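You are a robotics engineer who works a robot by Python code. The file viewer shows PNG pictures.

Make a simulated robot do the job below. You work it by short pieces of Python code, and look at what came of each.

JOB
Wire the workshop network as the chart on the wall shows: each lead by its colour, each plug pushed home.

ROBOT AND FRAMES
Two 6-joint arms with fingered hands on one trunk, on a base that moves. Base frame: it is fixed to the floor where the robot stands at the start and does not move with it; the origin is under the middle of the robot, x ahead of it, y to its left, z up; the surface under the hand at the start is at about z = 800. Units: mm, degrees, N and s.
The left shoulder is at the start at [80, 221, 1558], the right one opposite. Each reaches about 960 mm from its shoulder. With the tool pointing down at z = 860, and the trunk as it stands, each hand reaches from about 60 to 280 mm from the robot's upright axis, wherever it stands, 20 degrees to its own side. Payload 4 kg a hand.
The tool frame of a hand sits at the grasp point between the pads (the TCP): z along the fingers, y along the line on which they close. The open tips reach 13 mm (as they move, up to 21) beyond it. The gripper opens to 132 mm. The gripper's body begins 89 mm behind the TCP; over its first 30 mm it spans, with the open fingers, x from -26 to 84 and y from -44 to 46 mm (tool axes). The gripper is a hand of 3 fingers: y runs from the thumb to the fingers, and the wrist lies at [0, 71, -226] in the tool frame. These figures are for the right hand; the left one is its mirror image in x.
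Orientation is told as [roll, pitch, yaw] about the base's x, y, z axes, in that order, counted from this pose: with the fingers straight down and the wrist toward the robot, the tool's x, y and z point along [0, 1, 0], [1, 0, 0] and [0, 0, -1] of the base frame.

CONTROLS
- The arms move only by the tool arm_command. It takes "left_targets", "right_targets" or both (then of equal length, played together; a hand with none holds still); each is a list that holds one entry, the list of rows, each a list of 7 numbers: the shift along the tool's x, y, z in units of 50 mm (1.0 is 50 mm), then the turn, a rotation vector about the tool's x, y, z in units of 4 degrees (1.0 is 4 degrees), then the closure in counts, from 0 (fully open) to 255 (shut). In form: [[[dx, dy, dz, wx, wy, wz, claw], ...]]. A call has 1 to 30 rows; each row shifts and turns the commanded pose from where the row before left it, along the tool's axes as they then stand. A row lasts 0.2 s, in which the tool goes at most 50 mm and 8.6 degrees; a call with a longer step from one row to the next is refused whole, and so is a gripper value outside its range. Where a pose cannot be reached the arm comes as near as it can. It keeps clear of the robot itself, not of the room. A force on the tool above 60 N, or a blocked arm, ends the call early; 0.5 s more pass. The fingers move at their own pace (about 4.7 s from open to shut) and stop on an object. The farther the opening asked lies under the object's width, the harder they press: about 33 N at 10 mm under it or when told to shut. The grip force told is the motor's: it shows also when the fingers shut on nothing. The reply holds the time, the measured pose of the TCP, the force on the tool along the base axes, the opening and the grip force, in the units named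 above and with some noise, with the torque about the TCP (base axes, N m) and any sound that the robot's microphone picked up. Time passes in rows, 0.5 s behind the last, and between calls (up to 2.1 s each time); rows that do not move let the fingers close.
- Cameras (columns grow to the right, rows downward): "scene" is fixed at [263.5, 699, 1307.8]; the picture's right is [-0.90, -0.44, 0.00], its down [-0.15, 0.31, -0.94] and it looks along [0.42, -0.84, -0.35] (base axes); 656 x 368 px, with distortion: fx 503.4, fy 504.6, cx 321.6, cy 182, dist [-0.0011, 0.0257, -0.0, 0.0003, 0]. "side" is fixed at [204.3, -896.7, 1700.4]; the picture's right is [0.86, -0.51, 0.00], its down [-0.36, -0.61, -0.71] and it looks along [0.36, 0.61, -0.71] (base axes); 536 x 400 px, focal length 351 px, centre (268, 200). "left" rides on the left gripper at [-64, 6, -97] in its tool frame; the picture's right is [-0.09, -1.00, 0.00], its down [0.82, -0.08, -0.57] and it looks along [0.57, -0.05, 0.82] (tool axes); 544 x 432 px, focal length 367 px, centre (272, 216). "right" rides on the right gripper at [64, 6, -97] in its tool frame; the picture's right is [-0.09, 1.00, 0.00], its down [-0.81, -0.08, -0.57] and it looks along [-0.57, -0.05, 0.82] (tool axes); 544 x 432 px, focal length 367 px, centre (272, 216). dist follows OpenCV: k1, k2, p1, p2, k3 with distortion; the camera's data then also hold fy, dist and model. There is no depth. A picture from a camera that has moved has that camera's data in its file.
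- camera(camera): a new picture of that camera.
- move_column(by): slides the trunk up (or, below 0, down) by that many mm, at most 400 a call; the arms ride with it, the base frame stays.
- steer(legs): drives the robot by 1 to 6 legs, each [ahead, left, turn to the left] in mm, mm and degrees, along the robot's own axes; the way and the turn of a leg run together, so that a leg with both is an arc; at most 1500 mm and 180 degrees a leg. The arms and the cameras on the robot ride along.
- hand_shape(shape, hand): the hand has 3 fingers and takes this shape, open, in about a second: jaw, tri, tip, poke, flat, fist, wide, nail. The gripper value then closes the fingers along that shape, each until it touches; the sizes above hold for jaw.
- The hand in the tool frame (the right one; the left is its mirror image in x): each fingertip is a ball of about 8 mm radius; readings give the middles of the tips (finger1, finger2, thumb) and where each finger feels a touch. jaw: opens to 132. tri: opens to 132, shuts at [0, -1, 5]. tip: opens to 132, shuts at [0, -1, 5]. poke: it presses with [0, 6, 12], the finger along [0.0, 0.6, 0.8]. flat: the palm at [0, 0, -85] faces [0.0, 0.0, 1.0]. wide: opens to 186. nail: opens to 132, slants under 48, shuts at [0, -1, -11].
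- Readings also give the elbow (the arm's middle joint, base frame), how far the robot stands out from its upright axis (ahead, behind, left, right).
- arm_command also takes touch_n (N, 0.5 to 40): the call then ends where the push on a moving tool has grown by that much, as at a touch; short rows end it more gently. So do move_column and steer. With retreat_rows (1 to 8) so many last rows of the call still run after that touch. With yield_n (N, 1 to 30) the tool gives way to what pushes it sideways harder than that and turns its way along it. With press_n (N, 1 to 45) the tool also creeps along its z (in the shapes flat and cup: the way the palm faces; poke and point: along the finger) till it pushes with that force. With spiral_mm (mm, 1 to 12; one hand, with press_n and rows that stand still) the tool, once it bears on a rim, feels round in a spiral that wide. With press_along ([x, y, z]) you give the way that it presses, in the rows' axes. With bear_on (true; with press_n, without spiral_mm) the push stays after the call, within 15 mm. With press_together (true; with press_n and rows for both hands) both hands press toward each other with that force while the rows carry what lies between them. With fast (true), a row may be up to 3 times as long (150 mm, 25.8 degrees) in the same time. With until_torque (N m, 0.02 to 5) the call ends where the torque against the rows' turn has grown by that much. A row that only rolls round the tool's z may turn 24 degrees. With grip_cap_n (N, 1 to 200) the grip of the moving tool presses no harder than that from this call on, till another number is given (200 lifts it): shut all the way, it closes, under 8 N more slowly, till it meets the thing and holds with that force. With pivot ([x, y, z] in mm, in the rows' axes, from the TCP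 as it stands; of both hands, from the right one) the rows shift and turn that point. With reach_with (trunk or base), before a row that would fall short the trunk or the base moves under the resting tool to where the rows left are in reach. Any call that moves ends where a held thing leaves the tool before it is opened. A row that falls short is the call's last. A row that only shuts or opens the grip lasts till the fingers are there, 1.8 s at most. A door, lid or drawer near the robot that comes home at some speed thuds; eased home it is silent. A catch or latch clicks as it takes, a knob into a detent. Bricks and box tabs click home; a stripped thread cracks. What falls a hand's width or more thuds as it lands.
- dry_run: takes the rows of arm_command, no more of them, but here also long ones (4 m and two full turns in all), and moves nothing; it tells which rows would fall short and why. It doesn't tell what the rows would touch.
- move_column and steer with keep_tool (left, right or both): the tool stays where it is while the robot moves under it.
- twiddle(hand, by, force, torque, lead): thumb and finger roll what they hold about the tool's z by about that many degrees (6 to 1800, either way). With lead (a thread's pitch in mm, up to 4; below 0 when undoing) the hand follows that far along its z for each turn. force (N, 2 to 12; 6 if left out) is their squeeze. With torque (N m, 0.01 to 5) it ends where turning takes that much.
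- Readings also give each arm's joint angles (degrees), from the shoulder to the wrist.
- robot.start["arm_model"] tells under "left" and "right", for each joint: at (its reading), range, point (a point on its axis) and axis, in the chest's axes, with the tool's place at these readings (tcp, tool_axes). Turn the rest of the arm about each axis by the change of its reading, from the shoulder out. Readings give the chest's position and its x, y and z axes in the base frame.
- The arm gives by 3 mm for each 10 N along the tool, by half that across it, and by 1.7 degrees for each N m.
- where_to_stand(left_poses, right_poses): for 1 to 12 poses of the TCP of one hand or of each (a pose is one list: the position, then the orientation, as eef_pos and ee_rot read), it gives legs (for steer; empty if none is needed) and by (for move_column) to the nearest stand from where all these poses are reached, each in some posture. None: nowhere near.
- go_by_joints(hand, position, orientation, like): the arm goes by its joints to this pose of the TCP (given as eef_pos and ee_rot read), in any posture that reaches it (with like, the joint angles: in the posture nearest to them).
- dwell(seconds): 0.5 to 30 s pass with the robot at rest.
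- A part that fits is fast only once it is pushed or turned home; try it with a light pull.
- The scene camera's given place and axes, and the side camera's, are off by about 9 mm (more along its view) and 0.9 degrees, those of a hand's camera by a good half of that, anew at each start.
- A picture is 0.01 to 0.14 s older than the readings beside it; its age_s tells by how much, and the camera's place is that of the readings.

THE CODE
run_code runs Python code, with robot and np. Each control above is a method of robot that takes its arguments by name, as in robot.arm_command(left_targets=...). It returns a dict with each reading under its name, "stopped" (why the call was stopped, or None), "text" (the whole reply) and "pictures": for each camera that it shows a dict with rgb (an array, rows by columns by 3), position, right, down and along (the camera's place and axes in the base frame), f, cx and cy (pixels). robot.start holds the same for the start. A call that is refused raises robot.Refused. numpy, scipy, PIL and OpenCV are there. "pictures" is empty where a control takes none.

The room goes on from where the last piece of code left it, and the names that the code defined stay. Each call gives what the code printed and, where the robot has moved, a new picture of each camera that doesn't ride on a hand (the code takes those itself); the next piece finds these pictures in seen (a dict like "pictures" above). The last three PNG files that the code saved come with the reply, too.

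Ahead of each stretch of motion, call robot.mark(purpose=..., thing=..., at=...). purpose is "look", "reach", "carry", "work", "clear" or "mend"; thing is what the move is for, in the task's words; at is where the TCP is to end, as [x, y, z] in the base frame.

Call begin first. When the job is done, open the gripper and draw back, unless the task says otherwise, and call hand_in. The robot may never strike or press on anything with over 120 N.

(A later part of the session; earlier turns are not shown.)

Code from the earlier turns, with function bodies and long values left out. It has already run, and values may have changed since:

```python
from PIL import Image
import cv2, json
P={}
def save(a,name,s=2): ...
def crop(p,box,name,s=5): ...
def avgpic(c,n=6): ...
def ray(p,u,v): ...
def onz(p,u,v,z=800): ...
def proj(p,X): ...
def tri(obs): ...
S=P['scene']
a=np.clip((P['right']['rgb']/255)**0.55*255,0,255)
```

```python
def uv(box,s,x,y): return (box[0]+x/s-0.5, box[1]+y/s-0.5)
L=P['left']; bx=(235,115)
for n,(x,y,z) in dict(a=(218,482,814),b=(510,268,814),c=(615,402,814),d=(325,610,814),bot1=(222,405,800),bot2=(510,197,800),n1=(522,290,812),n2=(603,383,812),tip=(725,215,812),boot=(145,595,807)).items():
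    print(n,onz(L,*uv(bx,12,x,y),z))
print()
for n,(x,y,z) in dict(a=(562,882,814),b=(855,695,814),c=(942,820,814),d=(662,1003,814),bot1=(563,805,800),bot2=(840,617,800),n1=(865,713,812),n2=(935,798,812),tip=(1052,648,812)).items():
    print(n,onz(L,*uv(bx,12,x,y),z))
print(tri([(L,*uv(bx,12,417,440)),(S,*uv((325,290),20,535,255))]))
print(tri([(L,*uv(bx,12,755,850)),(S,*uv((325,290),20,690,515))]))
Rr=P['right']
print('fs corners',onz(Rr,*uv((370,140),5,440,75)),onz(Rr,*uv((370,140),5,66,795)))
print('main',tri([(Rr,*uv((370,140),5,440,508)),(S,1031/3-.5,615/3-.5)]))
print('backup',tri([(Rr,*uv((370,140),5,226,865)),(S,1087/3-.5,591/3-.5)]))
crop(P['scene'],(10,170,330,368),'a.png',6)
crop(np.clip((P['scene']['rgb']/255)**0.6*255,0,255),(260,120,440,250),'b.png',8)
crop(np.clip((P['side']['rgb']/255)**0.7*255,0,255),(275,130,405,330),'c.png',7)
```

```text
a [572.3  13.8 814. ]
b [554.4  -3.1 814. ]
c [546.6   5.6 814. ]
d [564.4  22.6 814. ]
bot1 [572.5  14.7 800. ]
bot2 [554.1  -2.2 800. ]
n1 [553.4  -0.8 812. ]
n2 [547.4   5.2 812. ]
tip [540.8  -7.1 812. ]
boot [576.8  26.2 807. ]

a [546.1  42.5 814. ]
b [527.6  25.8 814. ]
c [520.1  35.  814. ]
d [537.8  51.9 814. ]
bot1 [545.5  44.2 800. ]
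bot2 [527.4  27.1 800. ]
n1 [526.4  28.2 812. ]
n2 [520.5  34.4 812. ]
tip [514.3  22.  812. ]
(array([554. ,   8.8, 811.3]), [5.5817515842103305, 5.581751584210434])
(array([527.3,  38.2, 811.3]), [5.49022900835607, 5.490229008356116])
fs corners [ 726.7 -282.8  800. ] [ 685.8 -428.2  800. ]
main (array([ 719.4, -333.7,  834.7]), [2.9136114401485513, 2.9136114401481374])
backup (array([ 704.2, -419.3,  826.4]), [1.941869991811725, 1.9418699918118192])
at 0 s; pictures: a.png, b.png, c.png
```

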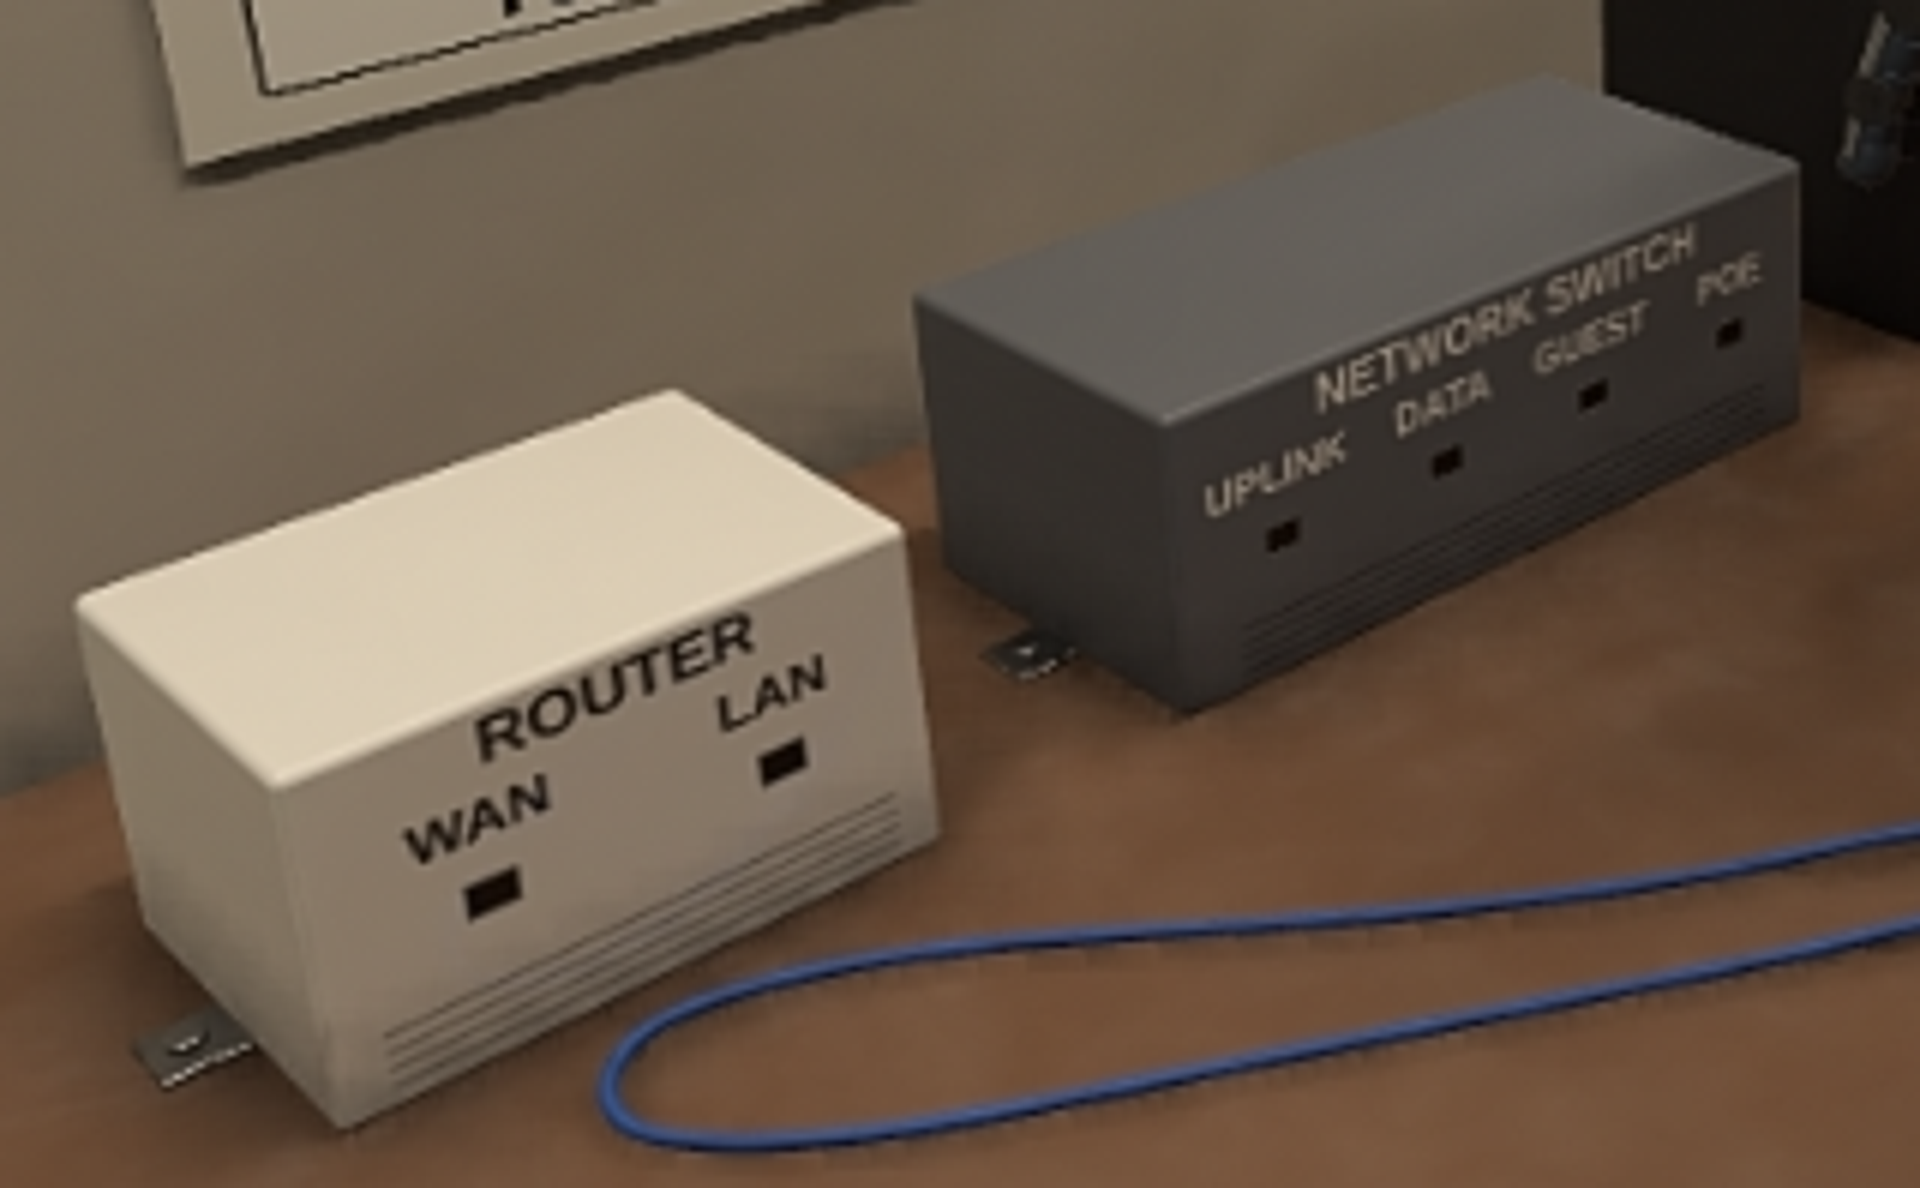

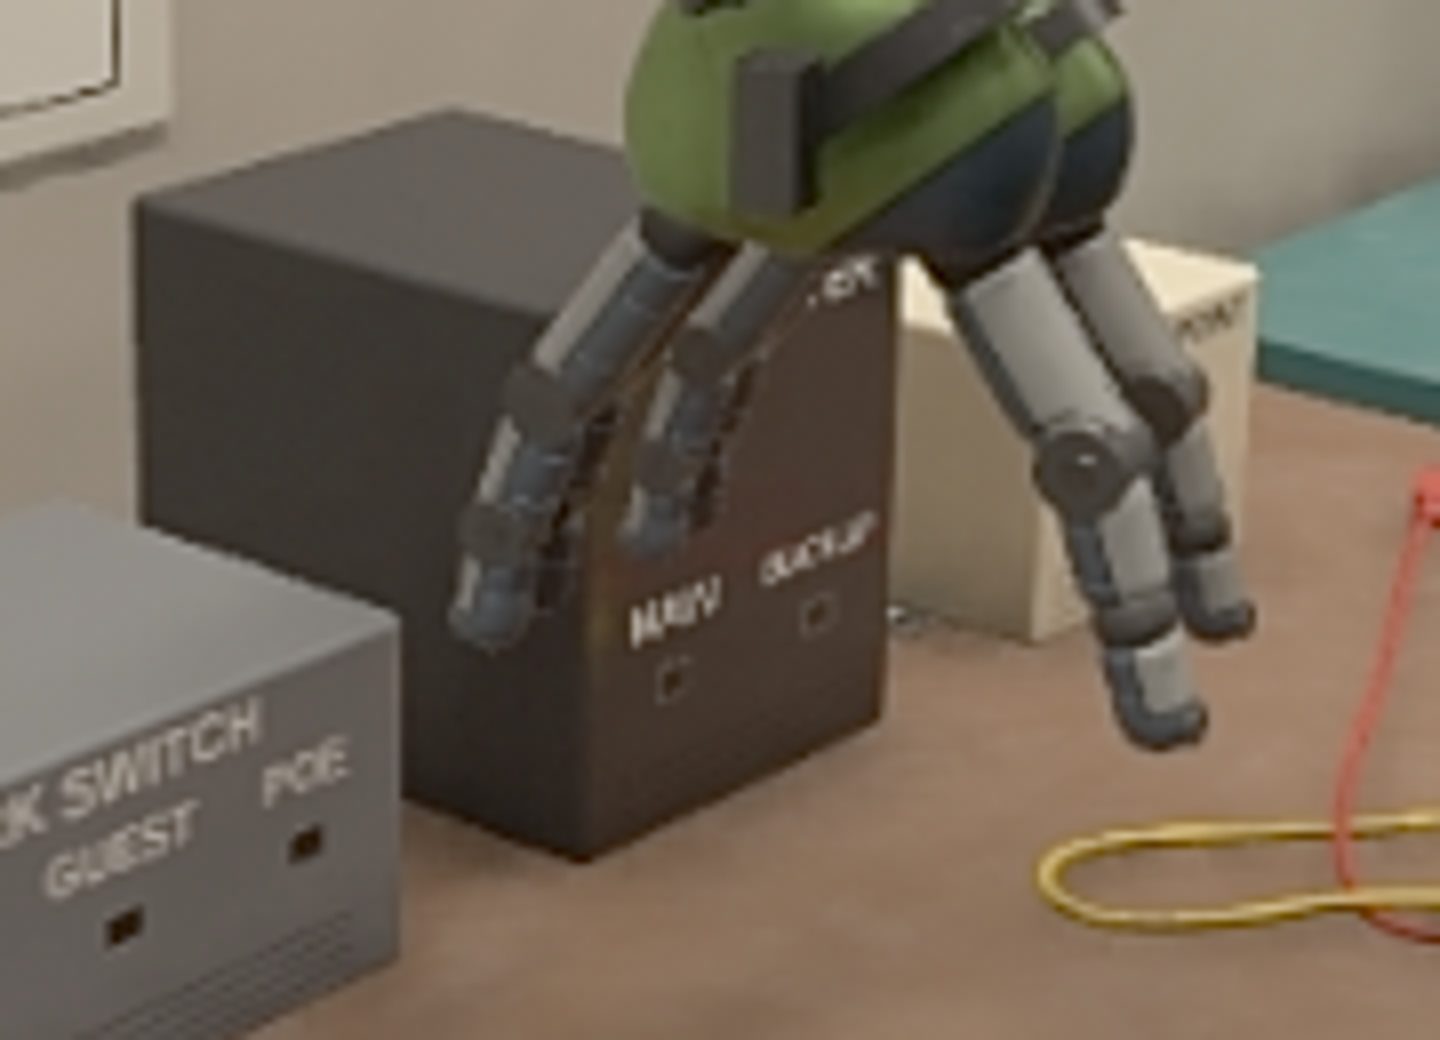

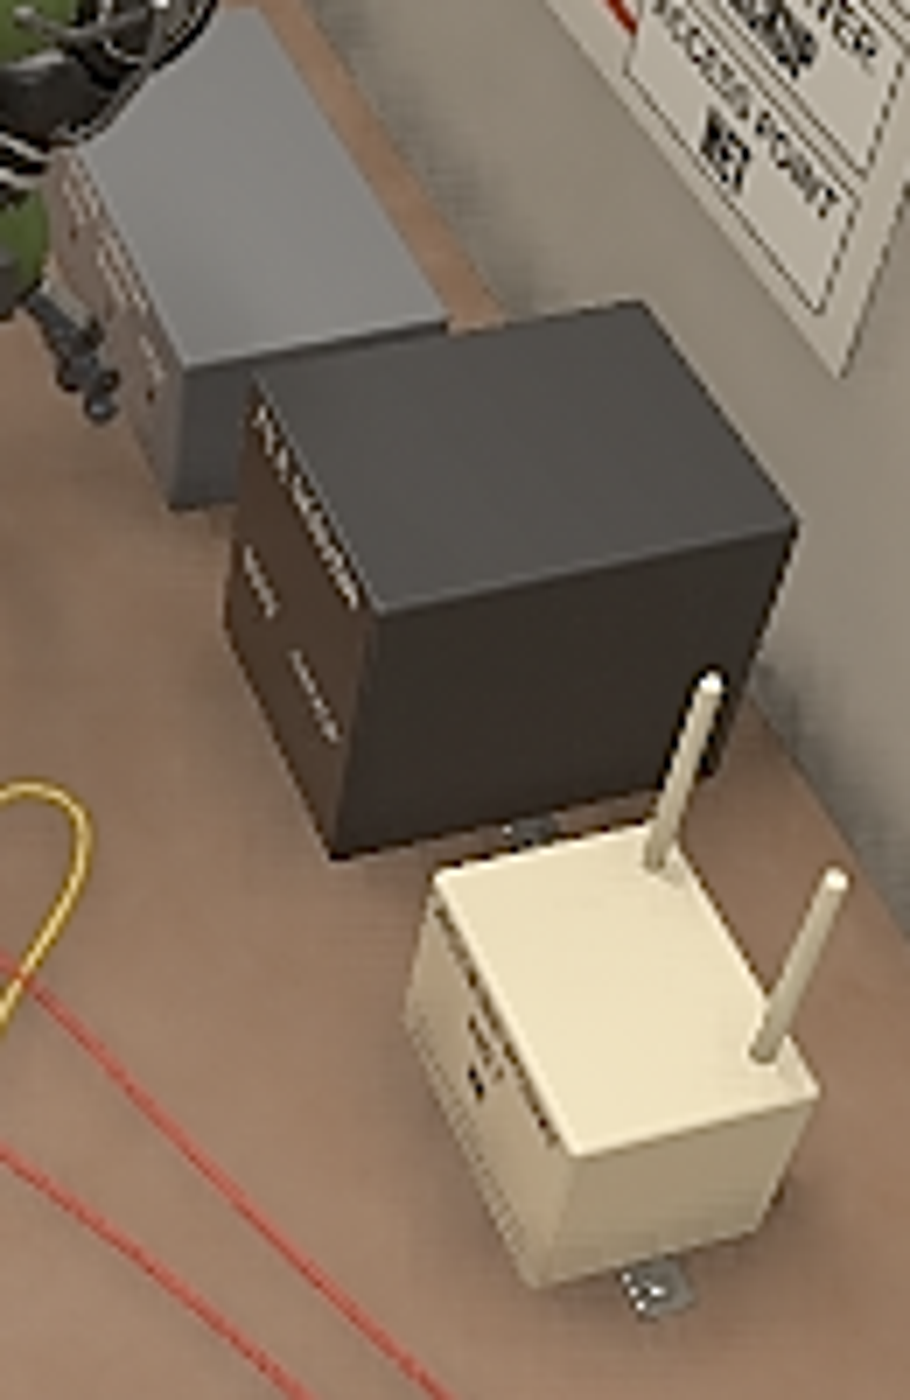

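```python
for c in ['scene','side']: P[c]=avgpic(c,16)
S=P['scene'];D=P['side'];P0=dict(P)
crop(D,(215,320,370,370),'a.png',11)
crop(S,(428,172,548,232),'b.png',14)
crop(S,(80,285,155,328),'c.png',20)
```

```text
at 0 s; pictures: a.png, b.png, c.png
```

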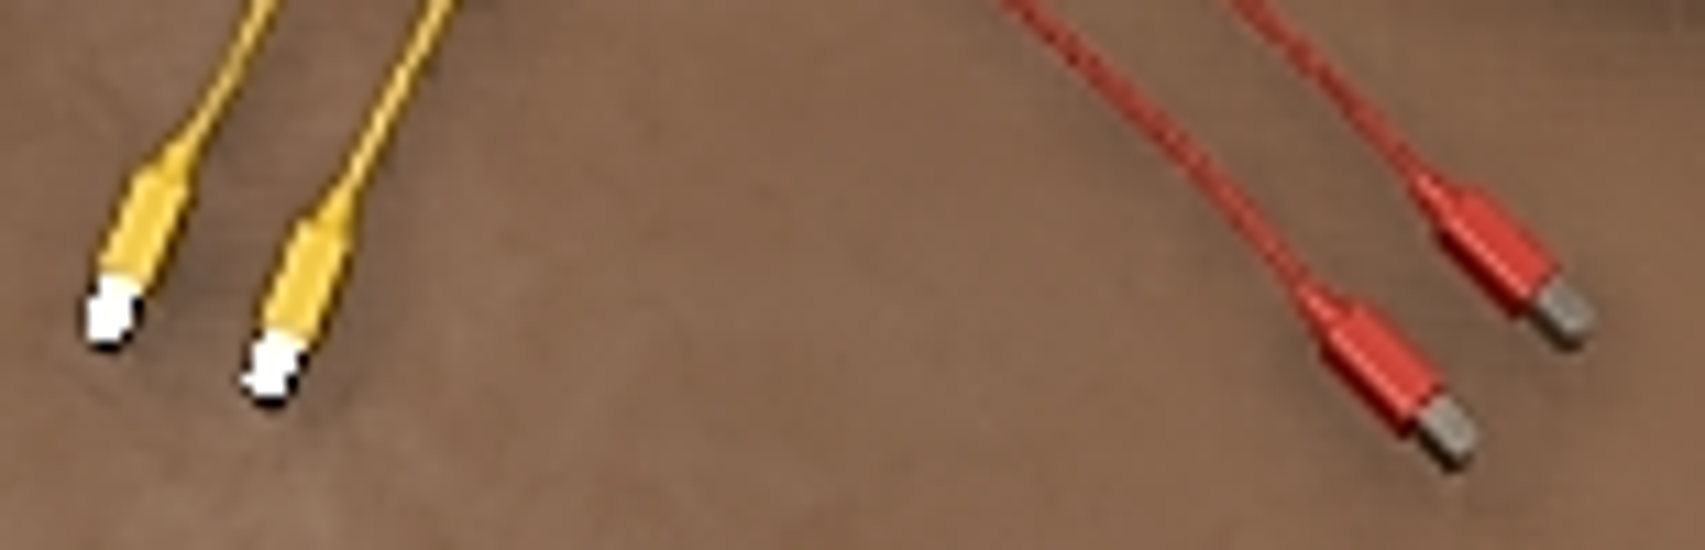

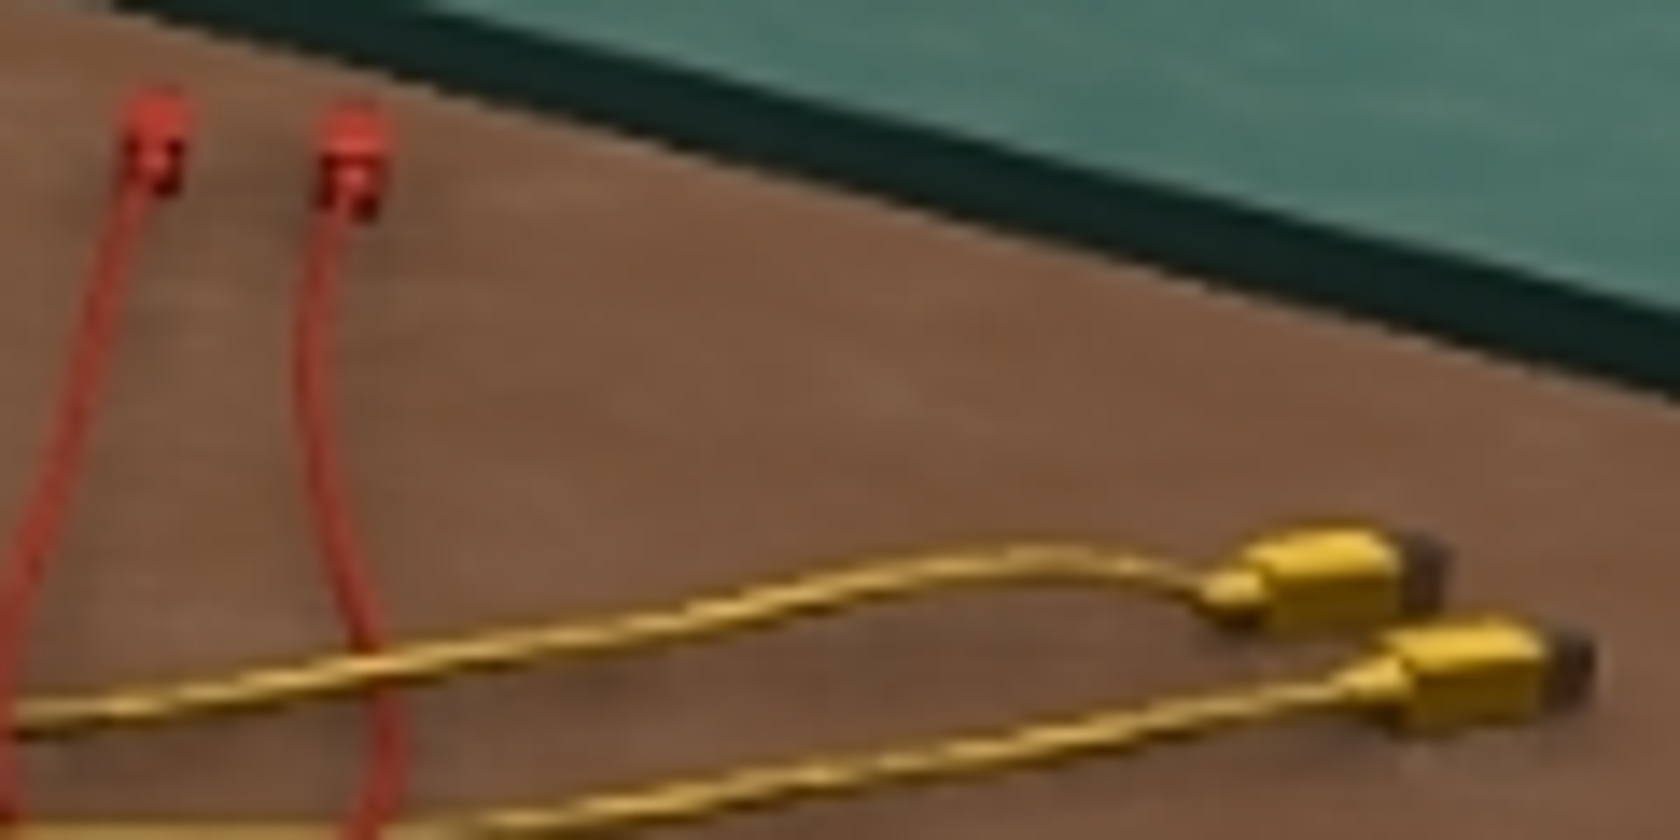

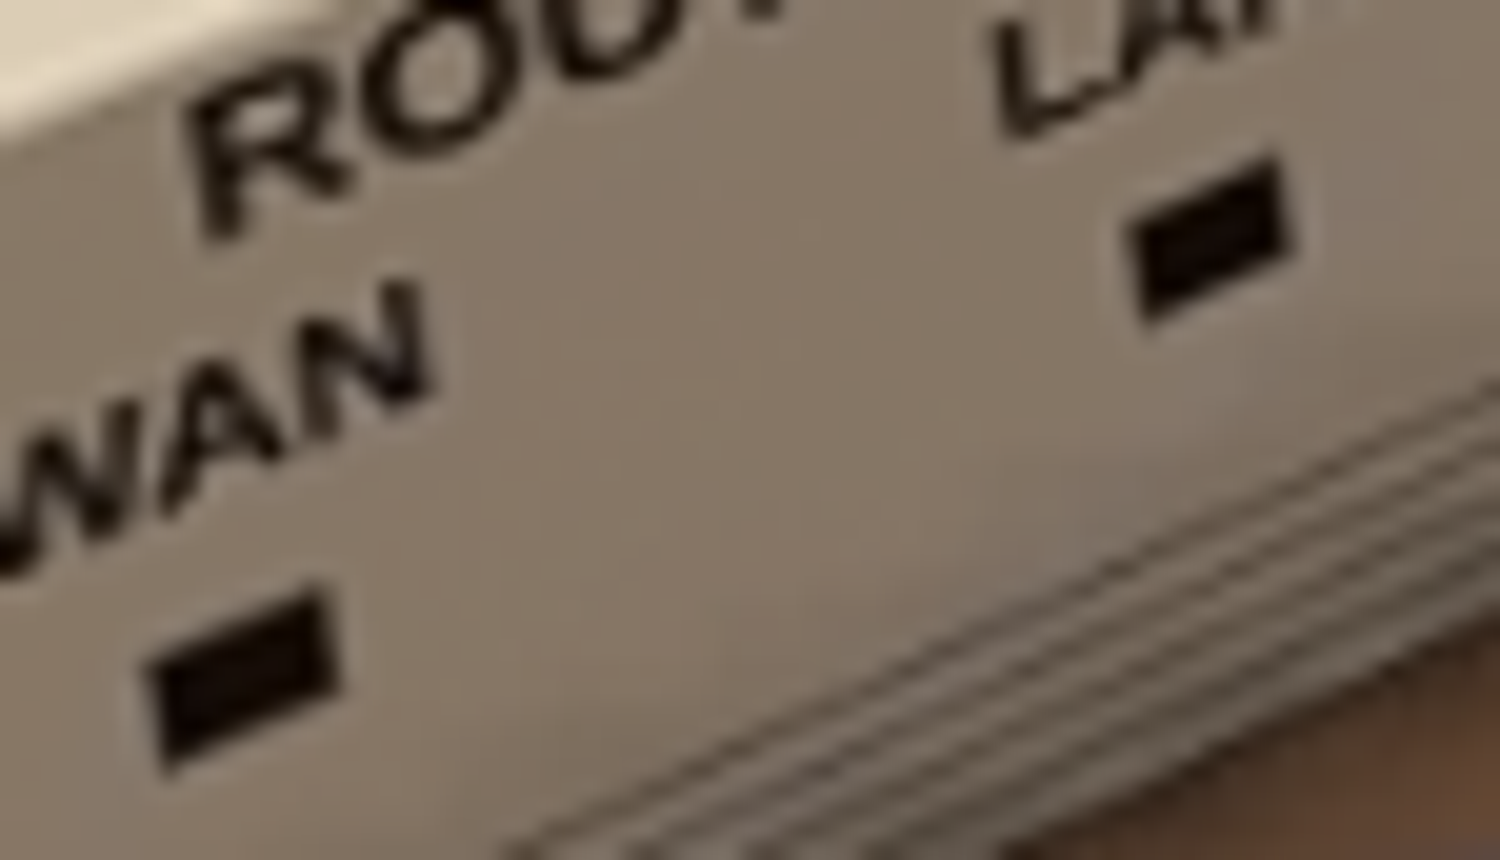

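```python
from scipy.optimize import least_squares
from scipy.spatial.transform import Rotation as Rot
obs=[]
def add(cam,box,s,d):
    for k,(x,y) in d.items(): obs.append((cam,k,np.array(uv(box,s,x,y))))
add('scene',(10,170),6,{'ro.FLb':(345,1133),'ro.FRb':(942,838),'ro.FLt':(280,787),'ro.FRt':(905,528),'ro.BLt':(73,602),'ro.BRt':(675,386),'ro.BLb':(143,925),
 'sw.FLb':(1187,718),'sw.FRb':(1799,418),'sw.FLt':(1165,423),'sw.FRt':(1800,163),'sw.BLt':(912,297),'sw.BRt':(1547,72),'sw.BLb':(946,568),
 'WAN':(493,895),'LAN':(783,763),'UPLINK':(1282,535),'DATA':(1447,462),'GUEST':(1593,396),'POE':(1729,334)})
add('scene',(260,120),8,{'fs.FLb':(585,866),'fs.FRb':(884,718),'fs.BLt':(133,203),'fs.BRt':(452,107),'MAIN':(672,681),'BACKUP':(816,614),'ap.FLb':(1033,643),'ap.FRt':(1260,268)})
add('side',(275,130),7,{'sw.FRt':(184,368),'sw.FRb':(172,513),'sw.BRt':(450,320),'sw.BLt':(255,8),'fs.FLt':(250,371),'fs.FRt':(379,613),'fs.BRt':(799,520),'fs.BLt':(638,297),'fs.FLb':(222,630),'fs.FRb':(333,862),
 'ap.FLt':(435,875),'ap.FRt':(575,1157),'ap.BRt':(820,1090),'ap.FLb':(404,1017),'ap.FRb':(535,1290),'ap.BRb':(760,1228),'NET':(477,1083),'POE':(152,390)})
add('right',(370,140),5,{'fs.FLb':(440,75),'fs.FRb':(66,795),'MAIN':(440,508),'BACKUP':(226,865)})
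add('right',(0,0),2,{'ap.FLb':(710,705),'sw.FRb':(1041,68)})
add('left',(235,115),12,{'b1':(417,440),'b2':(755,850)})
add('scene',(325,290),20,{'b1':(535,255),'b2':(690,515)})
add('side',(190,80),4,{'b1':(148,423),'b2':(108,415)})
add('side',(215,320),11,{'y2':(140,222),'y1':(302,277),'r2':(1385,352),'r1':(1500,236)})
add('scene',(428,172),14,{'y2':(1463,640),'y1':(1322,555),'r2':(356,128),'r1':(158,113)})
add('right',(100,190),6,{'x1':(683,650),'x2':(480,408),'x3':(213,598),'x4':(413,853)})
add('scene',(370,150),8,{'x1':(463,590),'x2':(475,660),'x3':(672,655),'x4':(675,560)})
add('side',(190,80),4,{'x1':(353,759),'x2':(289,724),'x3':(261,779),'x4':(314,842)})
ports=dict(WAN='ro',LAN='ro',UPLINK='sw',DATA='sw',GUEST='sw',POE='sw',MAIN='fs',BACKUP='fs',NET='ap')
par={'th':[-16.],'z0':[800.],'ro':[760,545,380,100,110.],'sw':[760,290,20,100,130.],'fs':[760,-60,-210,160,170.],'ap':[760,-290,-400,100,90.]}
for k,s in dict(WAN=505,LAN=420,UPLINK=255,DATA=190,GUEST=120,POE=50,MAIN=-100,BACKUP=-170,NET=-350).items(): par[k]=[s,50.]
for k in ['b1','b2','y1','y2','r1','r2','x1','x2','x3','x4']:
    o=[o for o in obs if o[1]==k and o[0]=='scene'][0]; par[k]=list(onz(S,*o[2],810)[:2])
for c in P: par[c]=[0.]*6
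def pack(par): return np.concatenate([np.array(v,float) for v in par.values()])
def unpack(x,par):
    o={};i=0
    for k,v in par.items(): o[k]=x[i:i+len(v)];i+=len(v)
    return o
def corr(p,d):
    q=dict(p);M=np.array([p['right'],p['down'],p['along']]).T
    U,_,Vt=np.linalg.svd(M);M=U@Vt
    q['position']=np.array(p['position'])+M@d[:3]
    M2=M@Rot.from_rotvec(np.radians(d[3:])).as_matrix()
    q['right'],q['down'],q['along']=M2.T
    return q
def point(k,q):
    th=np.radians(q['th'][0]);n=np.array([np.cos(th),np.sin(th),0]);s=np.array([-np.sin(th),np.cos(th),0]);Z=np.array([0,0,1.]);z0=q['z0'][0]
    if '.' in k:
        d,c=k.split('.');b=q[d]
        return n*(b[0]+(b[4] if c[0]=='B' else 0))+s*(b[1] if c[1]=='L' else b[2])+Z*(z0+(b[3] if c[2]=='t' else 0))
    if k in ports: return n*q[ports[k]][0]+s*q[k][0]+Z*(z0+q[k][1])
    return np.array([*q[k],z0+(4 if k[0]=='x' else 14)])
def res(x):
    q=unpack(x,par);C={c:corr(P0[c],q[c]) for c in P0};r=[]
    for c,k,u in obs: r+=list((proj(C[c],point(k,q))-u)/(0.4 if c in('scene','side') else 0.7))
    for c in P0:
        f=1 if c in('scene','side') else .55
        r+=list(q[c]/(f*np.array([5,5,7,.55,.55,.55])))
    r.append((q['z0'][0]-800)/2)
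    return np.array(r)
sol=least_squares(res,pack(par),loss='soft_l1');Q=unpack(sol.x,par)
np.set_printoptions(precision=2,suppress=True,linewidth=160)
for k,v in Q.items(): print(k,v)
r=res(sol.x);print(np.sqrt(np.mean(r**2)))
for i,(c,k,u) in enumerate(obs):
    if np.abs(r[2*i:2*i+2]).max()>2: print(c,k,r[2*i:2*i+2])
for k in ports: print(k,point(k,Q))
```

```text
th [-15.45]
z0 [800.67]
ro [772.3  540.21 371.12 101.58 128.31]
sw [771.04 284.88   6.13 102.   136.81]
fs [ 770.5   -71.56 -219.26  167.34  186.59]
ap [ 769.61 -302.5  -430.55  102.18   97.74]
WAN [495.97  47.06]
LAN [415.37  47.02]
UPLINK [245.3  48.2]
DATA [177.48  47.48]
GUEST [111.49  47.31]
POE [45.88 48.34]
MAIN [-111.87   46.64]
BACKUP [-182.47   47.05]
NET [-363.11   43.93]
b1 [556.15   6.29]
b2 [529.68  35.25]
y1 [ 332.26 -548.93]
y2 [ 306.25 -518.82]
r1 [ 573.53 -681.79]
r2 [ 534.22 -689.12]
x1 [ 529.65 -397.88]
x2 [ 510.4  -347.33]
x3 [ 462.6  -379.65]
x4 [ 475.88 -442.38]
scene [-10.38  -9.44  -1.76  -0.24   0.19  -0.31]
side [ 4.66  2.47 -0.   -0.13 -0.19  0.36]
left [ 2.73 -1.72 -0.7   0.1   0.14  0.01]
right [-0.36 -7.21  0.12 -0.02 -0.05 -0.1 ]
0.7960257281646211
scene ro.FLt [-2.08 -0.37]
scene x1 [-0.23 -2.26]
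side x2 [ 3.42 -1.39]
side x4 [ 3.22 -3.42]
WAN [876.52 272.32 847.73]
LAN [855.05 194.64 847.7 ]
UPLINK [808.52  31.05 848.87]
DATA [790.46 -34.32 848.15]
GUEST [772.88 -97.92 847.98]
POE [ 755.4  -161.17  849.02]
MAIN [ 712.87 -313.07  847.31]
BACKUP [ 694.06 -381.12  847.72]
NET [ 645.08 -554.99  844.6 ]
at 0 s; pictures: none, as the robot has not moved
```

```python
TH=np.radians(Q['th'][0]);N=np.array([np.cos(TH),np.sin(TH),0]);Sv=np.array([-np.sin(TH),np.cos(TH),0]);Z=np.array([0,0,1.])
CAL={c:Q[c].copy() for c in P0}
C={c:corr(P0[c],CAL[c]) for c in P0}
def onface(p,u,v,n0=771):
    o,d=ray(p,u,v);X=o+d*(n0-o@N)/(d@N);return np.array([X@Sv,X[2]])
for x,y in [(140,665),(325,583),(343,692),(162,777),(1123,222),(1280,150),(1296,255),(1142,328)]: print('port',onface(C['scene'],*uv((80,285),20,x,y),772))
for x,y in [(448,442),(484,492),(430,574),(398,525)]: print('main',onface(C['right'],*uv((370,140),5,x,y),770.5))
from PIL import ImageDraw
def boxedges(c,R,lo,hi):
    pts=[np.array([x,y,z]) for x in (lo[0],hi[0]) for y in (lo[1],hi[1]) for z in (lo[2],hi[2])]
    E=[(i,j) for i in range(8) for j in range(i) if bin(i^j).count('1')==1]
    return [(c+R@pts[i],c+R@pts[j]) for i,j in E]
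def Rz(a): return Rot.from_euler('z',a,degrees=True).as_matrix()
def overlay(p,box,s,name,edges=(),pts=(),g=1.0):
    a=np.clip((np.asarray(p['rgb'])/255.)**g*255,0,255).astype(np.uint8)
    im=Image.fromarray(a).crop(box);im=im.resize((int(im.width*s),int(im.height*s)),Image.BICUBIC);d=ImageDraw.Draw(im)
    f=lambda X:tuple((proj(p,X)+.5-np.array(box[:2]))*s)
    for A,B in edges: d.line([f(A),f(B)],fill=(0,255,0),width=1)
    for X in pts:
        x,y=f(X);d.line([(x-6,y),(x+6,y)],fill=(255,0,255));d.line([(x,y-6),(x,y+6)],fill=(255,0,255))
    if name: im.save(name)
    return im
def topview(p,name,nr=(330,830),sr=(-620,560),z=803,s=1.4):
    # picture: up = toward wall, left = +s
    ss,nn=np.meshgrid(np.arange(sr[1],sr[0],-1/s),np.arange(nr[1],nr[0],-1/s))
    X=nn[...,None]*N+ss[...,None]*Sv+z*Z-p['position']
    zz=X@p['along'];x=X@p['right']/zz;y=X@p['down']/zz
    if 'dist' in p:
        k1,k2,p1,p2,k3=p['dist'];r2=x*x+y*y;k=1+k1*r2+k2*r2*r2;x,y=x*k+p2*(r2+2*x*x),y*k+2*p2*x*y
    u=p['cx']+p['f']*x;v=p['cy']+p.get('fy',p['f'])*y;u[zz<1]=-9
    im=Image.fromarray(cv2.remap(np.asarray(p['rgb']).astype(np.uint8),u.astype(np.float32),v.astype(np.float32),cv2.INTER_CUBIC))
    d=ImageDraw.Draw(im)
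    for sv in range(-600,600,100):
        x=(sr[1]-sv)*s;d.text((x+2,2),str(sv),fill=(0,255,255))
        for nv in range(300,900,100):
            y=(nr[1]-nv)*s;d.line([(x-3,y),(x+3,y)],fill=(0,255,255));d.line([(x,y-3),(x,y+3)],fill=(0,255,255));d.text((2,y),str(nv),fill=(0,255,255))
    if name: im.save(name)
    return im
def stack(ims,name,h=False):
    W=sum(i.width for i in ims) if h else max(i.width for i in ims);H=max(i.height for i in ims) if h else sum(i.height for i in ims)
    o=Image.new('RGB',(W,H));k=0
    for i in ims: o.paste(i,(k,0) if h else (0,k));k+=i.width if h else i.height
    o.save(name)
stack([topview(C['scene'],None),topview(C['side'],None)],'a.png')
E=[]
for k in ['b1','b2']:
    c=np.array([*Q[k],807.5]);R=Rz(-136.5)
    E+=boxedges(c,R,(-12.5,-6,-7.5),(12.5,6,7.5))+boxedges(c,R,(12.5,-4,-5.85),(26,4,5.85))
stack([overlay(C['left'],(235,115,335,205),9,None,E),overlay(C['scene'],(325,290,385,335),16,None,E)],'b.png',True)
```

```text
port [503.18 853.38]
port [488.91 853.26]
port [488.99 843.35]
port [503.08 843.2 ]
port [422.54 853.35]
port [408.5  853.47]
port [408.34 843.28]
port [422.21 843.07]
main [-104.98  841.97]
main [-104.79  852.73]
main [-119.13  852.2 ]
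main [-119.4   841.82]
at 0 s; pictures: a.png, b.png
```

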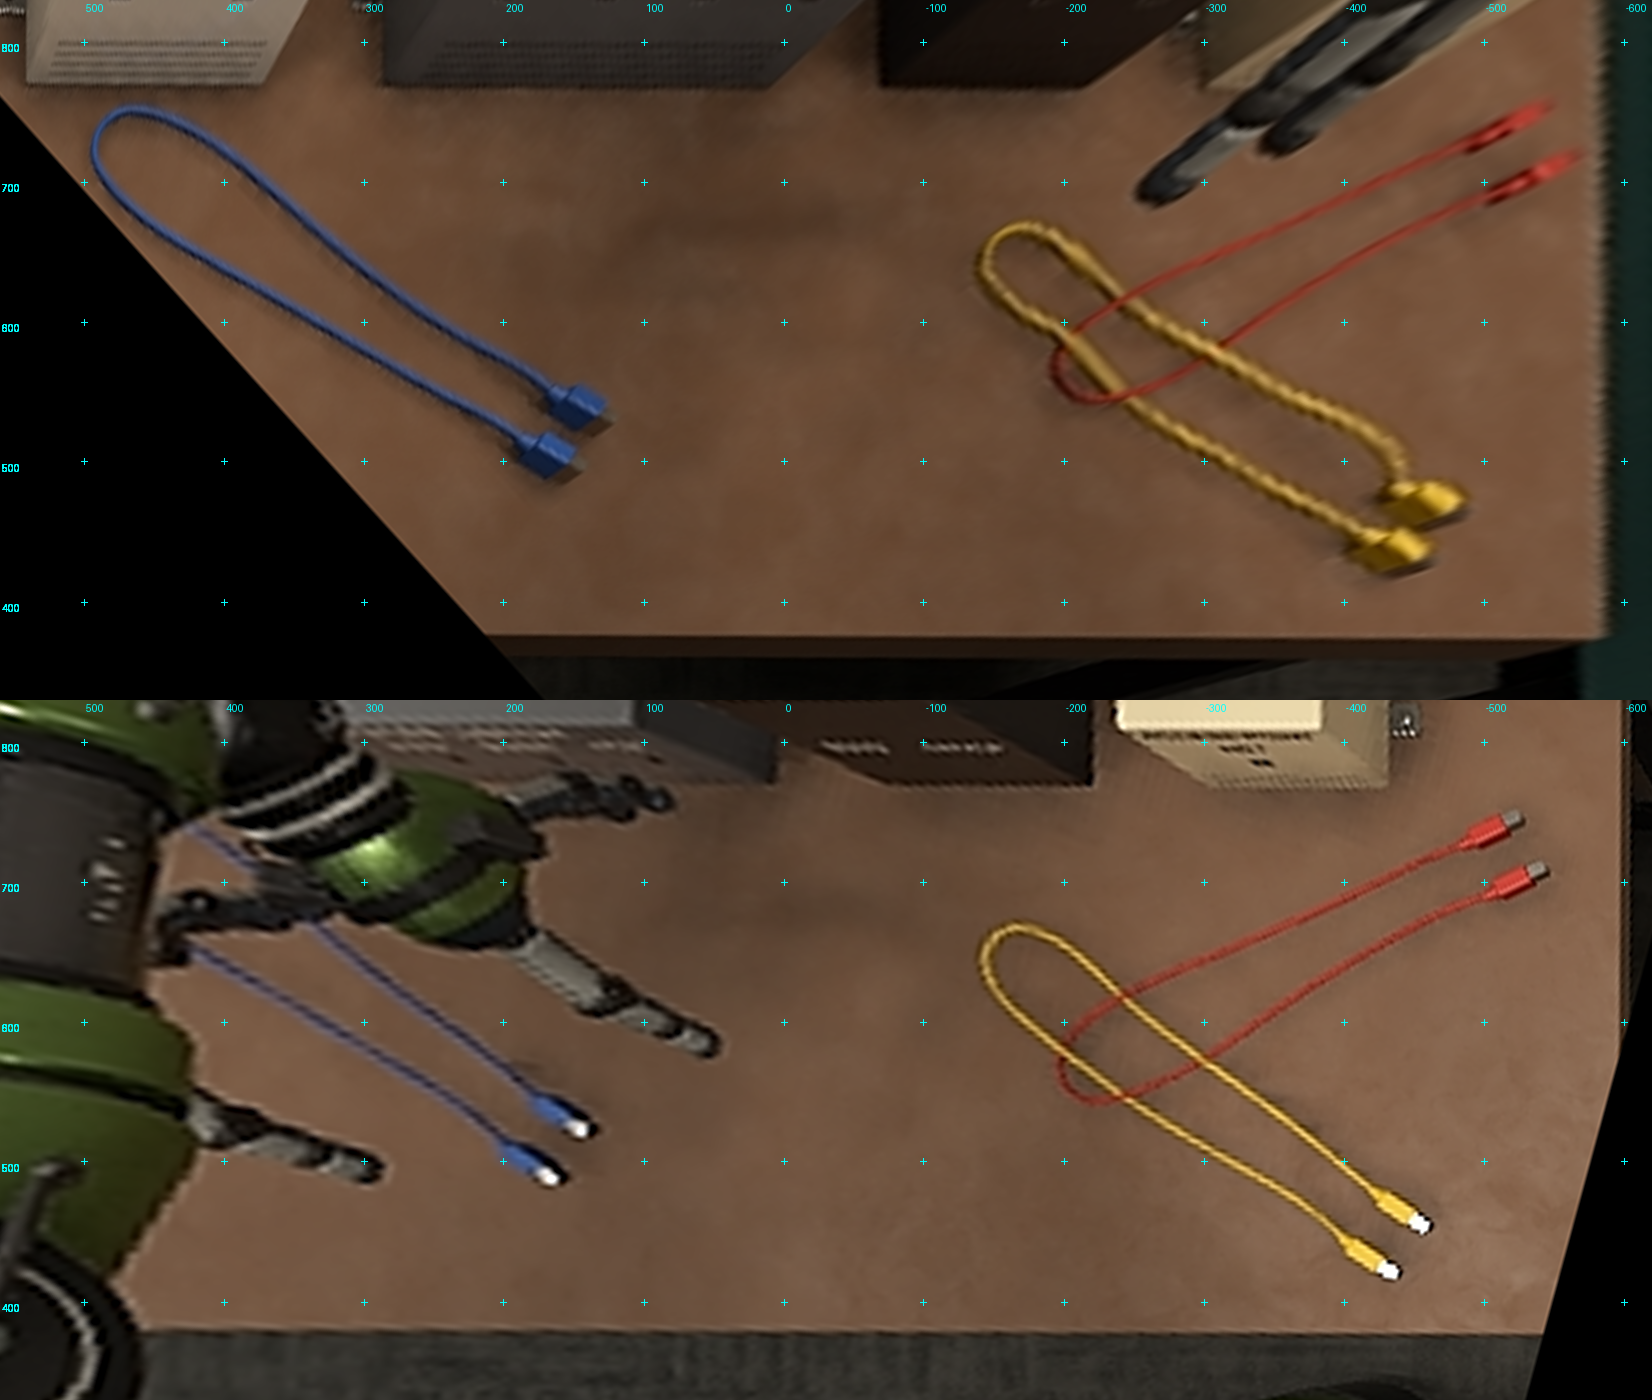

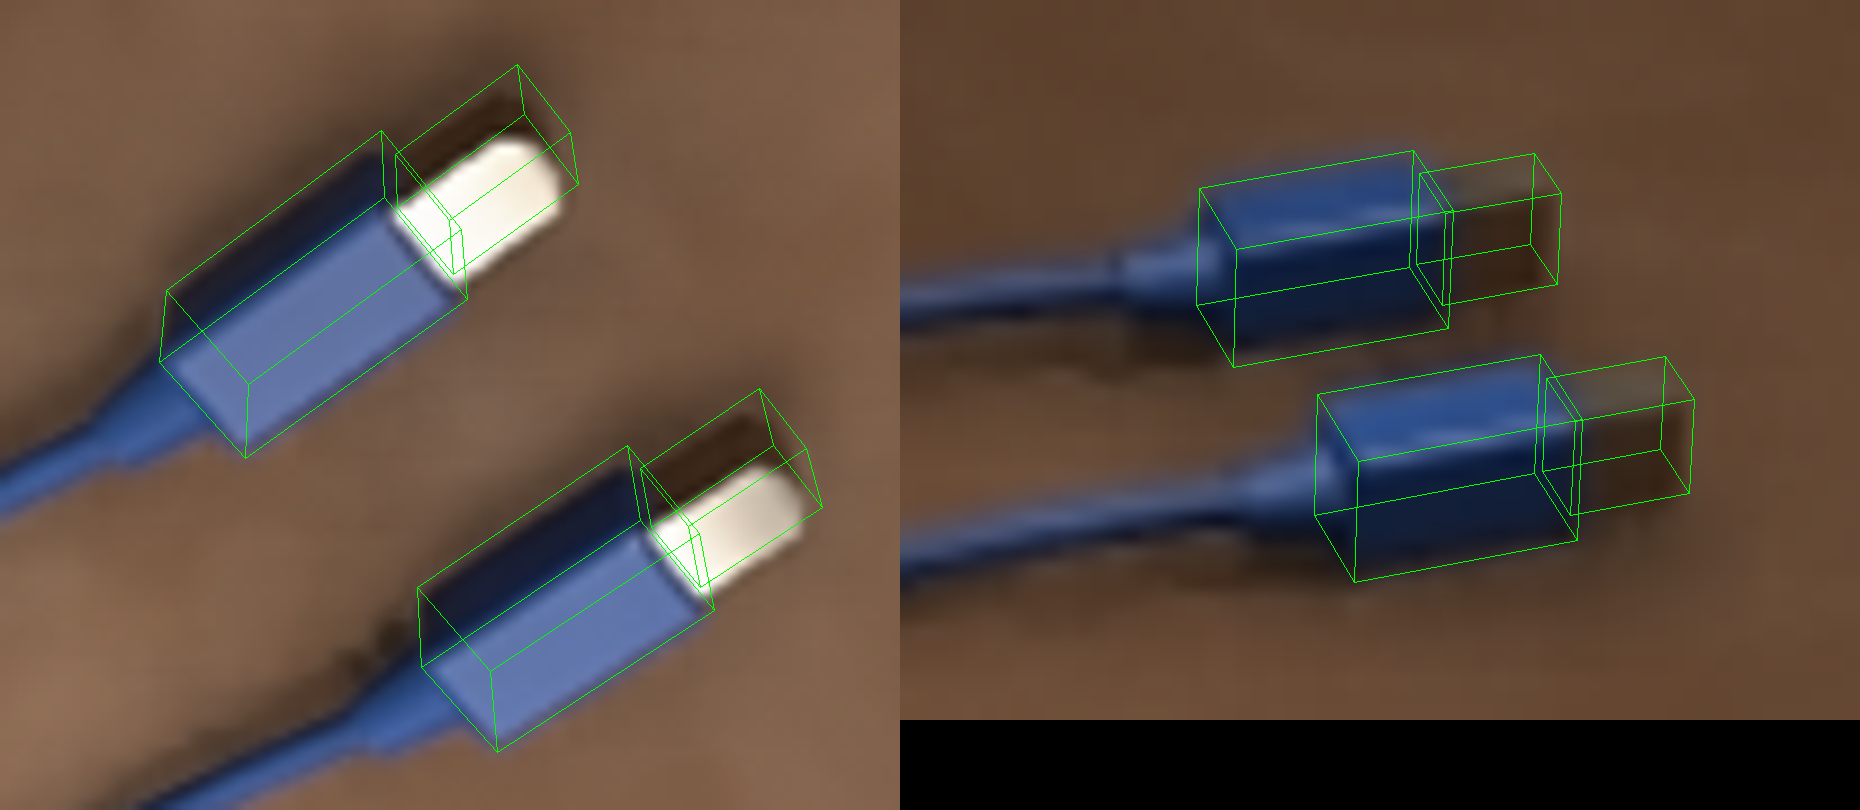

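```python
AM=robot.start['arm_model']
R0=np.array([[0,1,0],[1,0,0],[0,0,-1.]]).T
def Rrpy(r): return Rot.from_euler('xyz',r,degrees=True).as_matrix()@R0
def rpy(R): return Rot.from_matrix(R@R0.T).as_euler('xyz',degrees=True)
def rv(a,deg):
    a=np.array(a,float);a=a/np.linalg.norm(a);t=np.radians(deg);K=np.array([[0,-a[2],a[1]],[a[2],0,-a[0]],[-a[1],a[0],0]])
    return np.eye(3)+np.sin(t)*K+(1-np.cos(t))*K@K
JI=[0,1,3,4,5,6]
def fk(h,q,full=False):
    m=AM[h];R=np.eye(3);t=np.zeros(3);ax=[];pt=[]
    for k,i in enumerate(JI):
        a=np.array(m['axis'][i]);p=np.array(m['point'][i]);ax.append(R@a);pt.append(R@p+t)
        Ri=rv(a,q[k]-m['at'][i]);t=t+R@(p-Ri@p);R=R@Ri
    X=R@np.array(m['tcp'])+t;RR=R@np.array(m['tool_axes']).T
    return (X,RR,ax,pt) if full else (X,RR)
def ik(h,X,R,q0=None,it=40):
    q=np.array([AM[h]['at'][i] for i in JI]) if q0 is None else np.array(q0,float)
    for _ in range(it):
        x,r,ax,pt=fk(h,q,True);e=np.r_[(X-x)/300,Rot.from_matrix(R@r.T).as_rotvec()]
        if np.linalg.norm(e)<1e-3: break
        J=np.array([np.r_[np.cross(a,x-p)/300,a] for a,p in zip(ax,pt)]).T
        dq=J.T@np.linalg.solve(J@J.T+1e-3*np.eye(6),e);dq*=min(1,.35/np.abs(dq).max());q+=np.degrees(dq);q[2]=max(q[2],8)
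    rg=np.array([AM[h]['range'][i] for i in JI],float);rg[2,0]=17
    mg=np.minimum(q-rg[:,0],rg[:,1]-q).min()
    if np.linalg.norm(e)>5e-3: mg=-99
    return q,mg
def T(n,s,z): return n*N+s*Sv+z*Z
def ns(X): return np.array([X@N,X@Sv,X[2]])
THD=np.degrees(TH)
def Rgrip(head,lean=0):
    # head: plug heading relative to the wall normal (deg, + to the left); lean: hand leans back from the nose
    R=Rrpy([0,0,head+THD+90]);return R@rv([0,1,0],-lean)
def chk(X,R,base,h='right',q0=None):
    n,s,hd,z=base;Rb=Rz(hd+THD);c=T(n,s,z)+Rb@np.array([7,0,0])
    return ik(h,Rb.T@(X-c),Rb.T@R,q0)
print(Rgrip(0,20)[:,2],N)
poses={'b':(T(520,165,813),Rgrip(-121)),'DATA':(T(750,177,853),Rgrip(0)),'BACK':(T(750,-182,853),Rgrip(0,12)),'r':(T(720,-515,813),Rgrip(-67)),'NET':(T(750,-365,853),Rgrip(0)),'POE':(T(750,46,853),Rgrip(0)),'y':(T(450,-430,813),Rgrip(-123)),'UP':(T(750,245,853),Rgrip(0)),'LAN':(T(750,415,853),Rgrip(0))}
print(list(poses))
for z in (1558,1480,1400):
  for n in (60,160):
    for s in (-150,0,150,300,450):
        print(z,n,s,[int(chk(*p,(n,s,0,z))[1]) for p in poses.values()])
```

```text
[ 0.33 -0.09 -0.94] [ 0.96 -0.27  0.  ]
['b', 'DATA', 'BACK', 'r', 'NET', 'POE', 'y', 'UP', 'LAN']
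1558 60 -150 [-99, -99, -99, -99, -99, -99, 6, -99, -99]
1558 60 0 [-99, -99, -99, -99, -99, -99, 8, -99, -99]
1558 60 150 [16, -99, -99, -99, -99, -99, -99, -99, -99]
1558 60 300 [15, -99, -99, -99, -99, -99, -99, -99, -99]
1558 60 450 [11, -99, -99, -99, -99, -99, -99, -99, -99]
1558 160 -150 [-99, -99, 6, -99, 20, -99, 4, -99, -99]
1558 160 0 [13, -99, 34, -99, 20, -99, 4, -99, -99]
1558 160 150 [23, -99, 38, -99, -99, -99, 17, -99, -99]
1558 160 300 [11, 3, 25, -99, -99, 22, -99, -99, -99]
1558 160 450 [4, 23, -99, -99, -99, 16, -99, 19, -99]
1480 60 -150 [-99, -99, -99, -99, -99, -99, -7, -99, -99]
1480 60 0 [11, -99, 21, -99, -99, -99, -7, -99, -99]
1480 60 150 [11, -99, 26, -99, -99, -99, 4, -99, -99]
1480 60 300 [0, -99, 3, -99, -99, -99, -99, -99, -99]
1480 60 450 [-5, -99, -99, -99, -99, -99, -99, -99, -99]
1480 160 -150 [-99, -99, 20, 13, 23, -99, -8, -99, -99]
1480 160 0 [24, -99, 27, -99, 34, -99, -9, -99, -99]
1480 160 150 [11, -4, 39, -99, 30, 18, -1, -99, -99]
1480 160 300 [0, 19, 48, -99, -99, 26, -99, 18, -99]
1480 160 450 [-8, 27, 20, -99, -99, 37, -99, 23, 18]
1400 60 -150 [-99, -99, 22, -99, 23, -99, -20, -99, -99]
1400 60 0 [14, -99, 25, -99, 27, -99, -21, -99, -99]
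1400 60 150 [0, -99, 34, -99, -99, 12, -12, -99, -99]
1400 60 300 [-11, 16, 35, -99, -99, 25, -99, -99, -99]
1400 60 450 [-18, 26, -99, -99, -99, 24, -99, 23, -99]
1400 160 -150 [20, -99, 9, -4, 12, -99, -21, -99, -99]
1400 160 0 [13, -99, 17, 10, 23, 7, -22, -99, -99]
1400 160 150 [0, 6, 28, -99, 36, 7, -15, 10, -99]
1400 160 300 [-12, 8, 40, -99, 16, 15, 4, 6, -99]
1400 160 450 [-22, 16, 42, -99, -99, 26, -99, 12, 5]
at 0 s; pictures: none, as the robot has not moved
```

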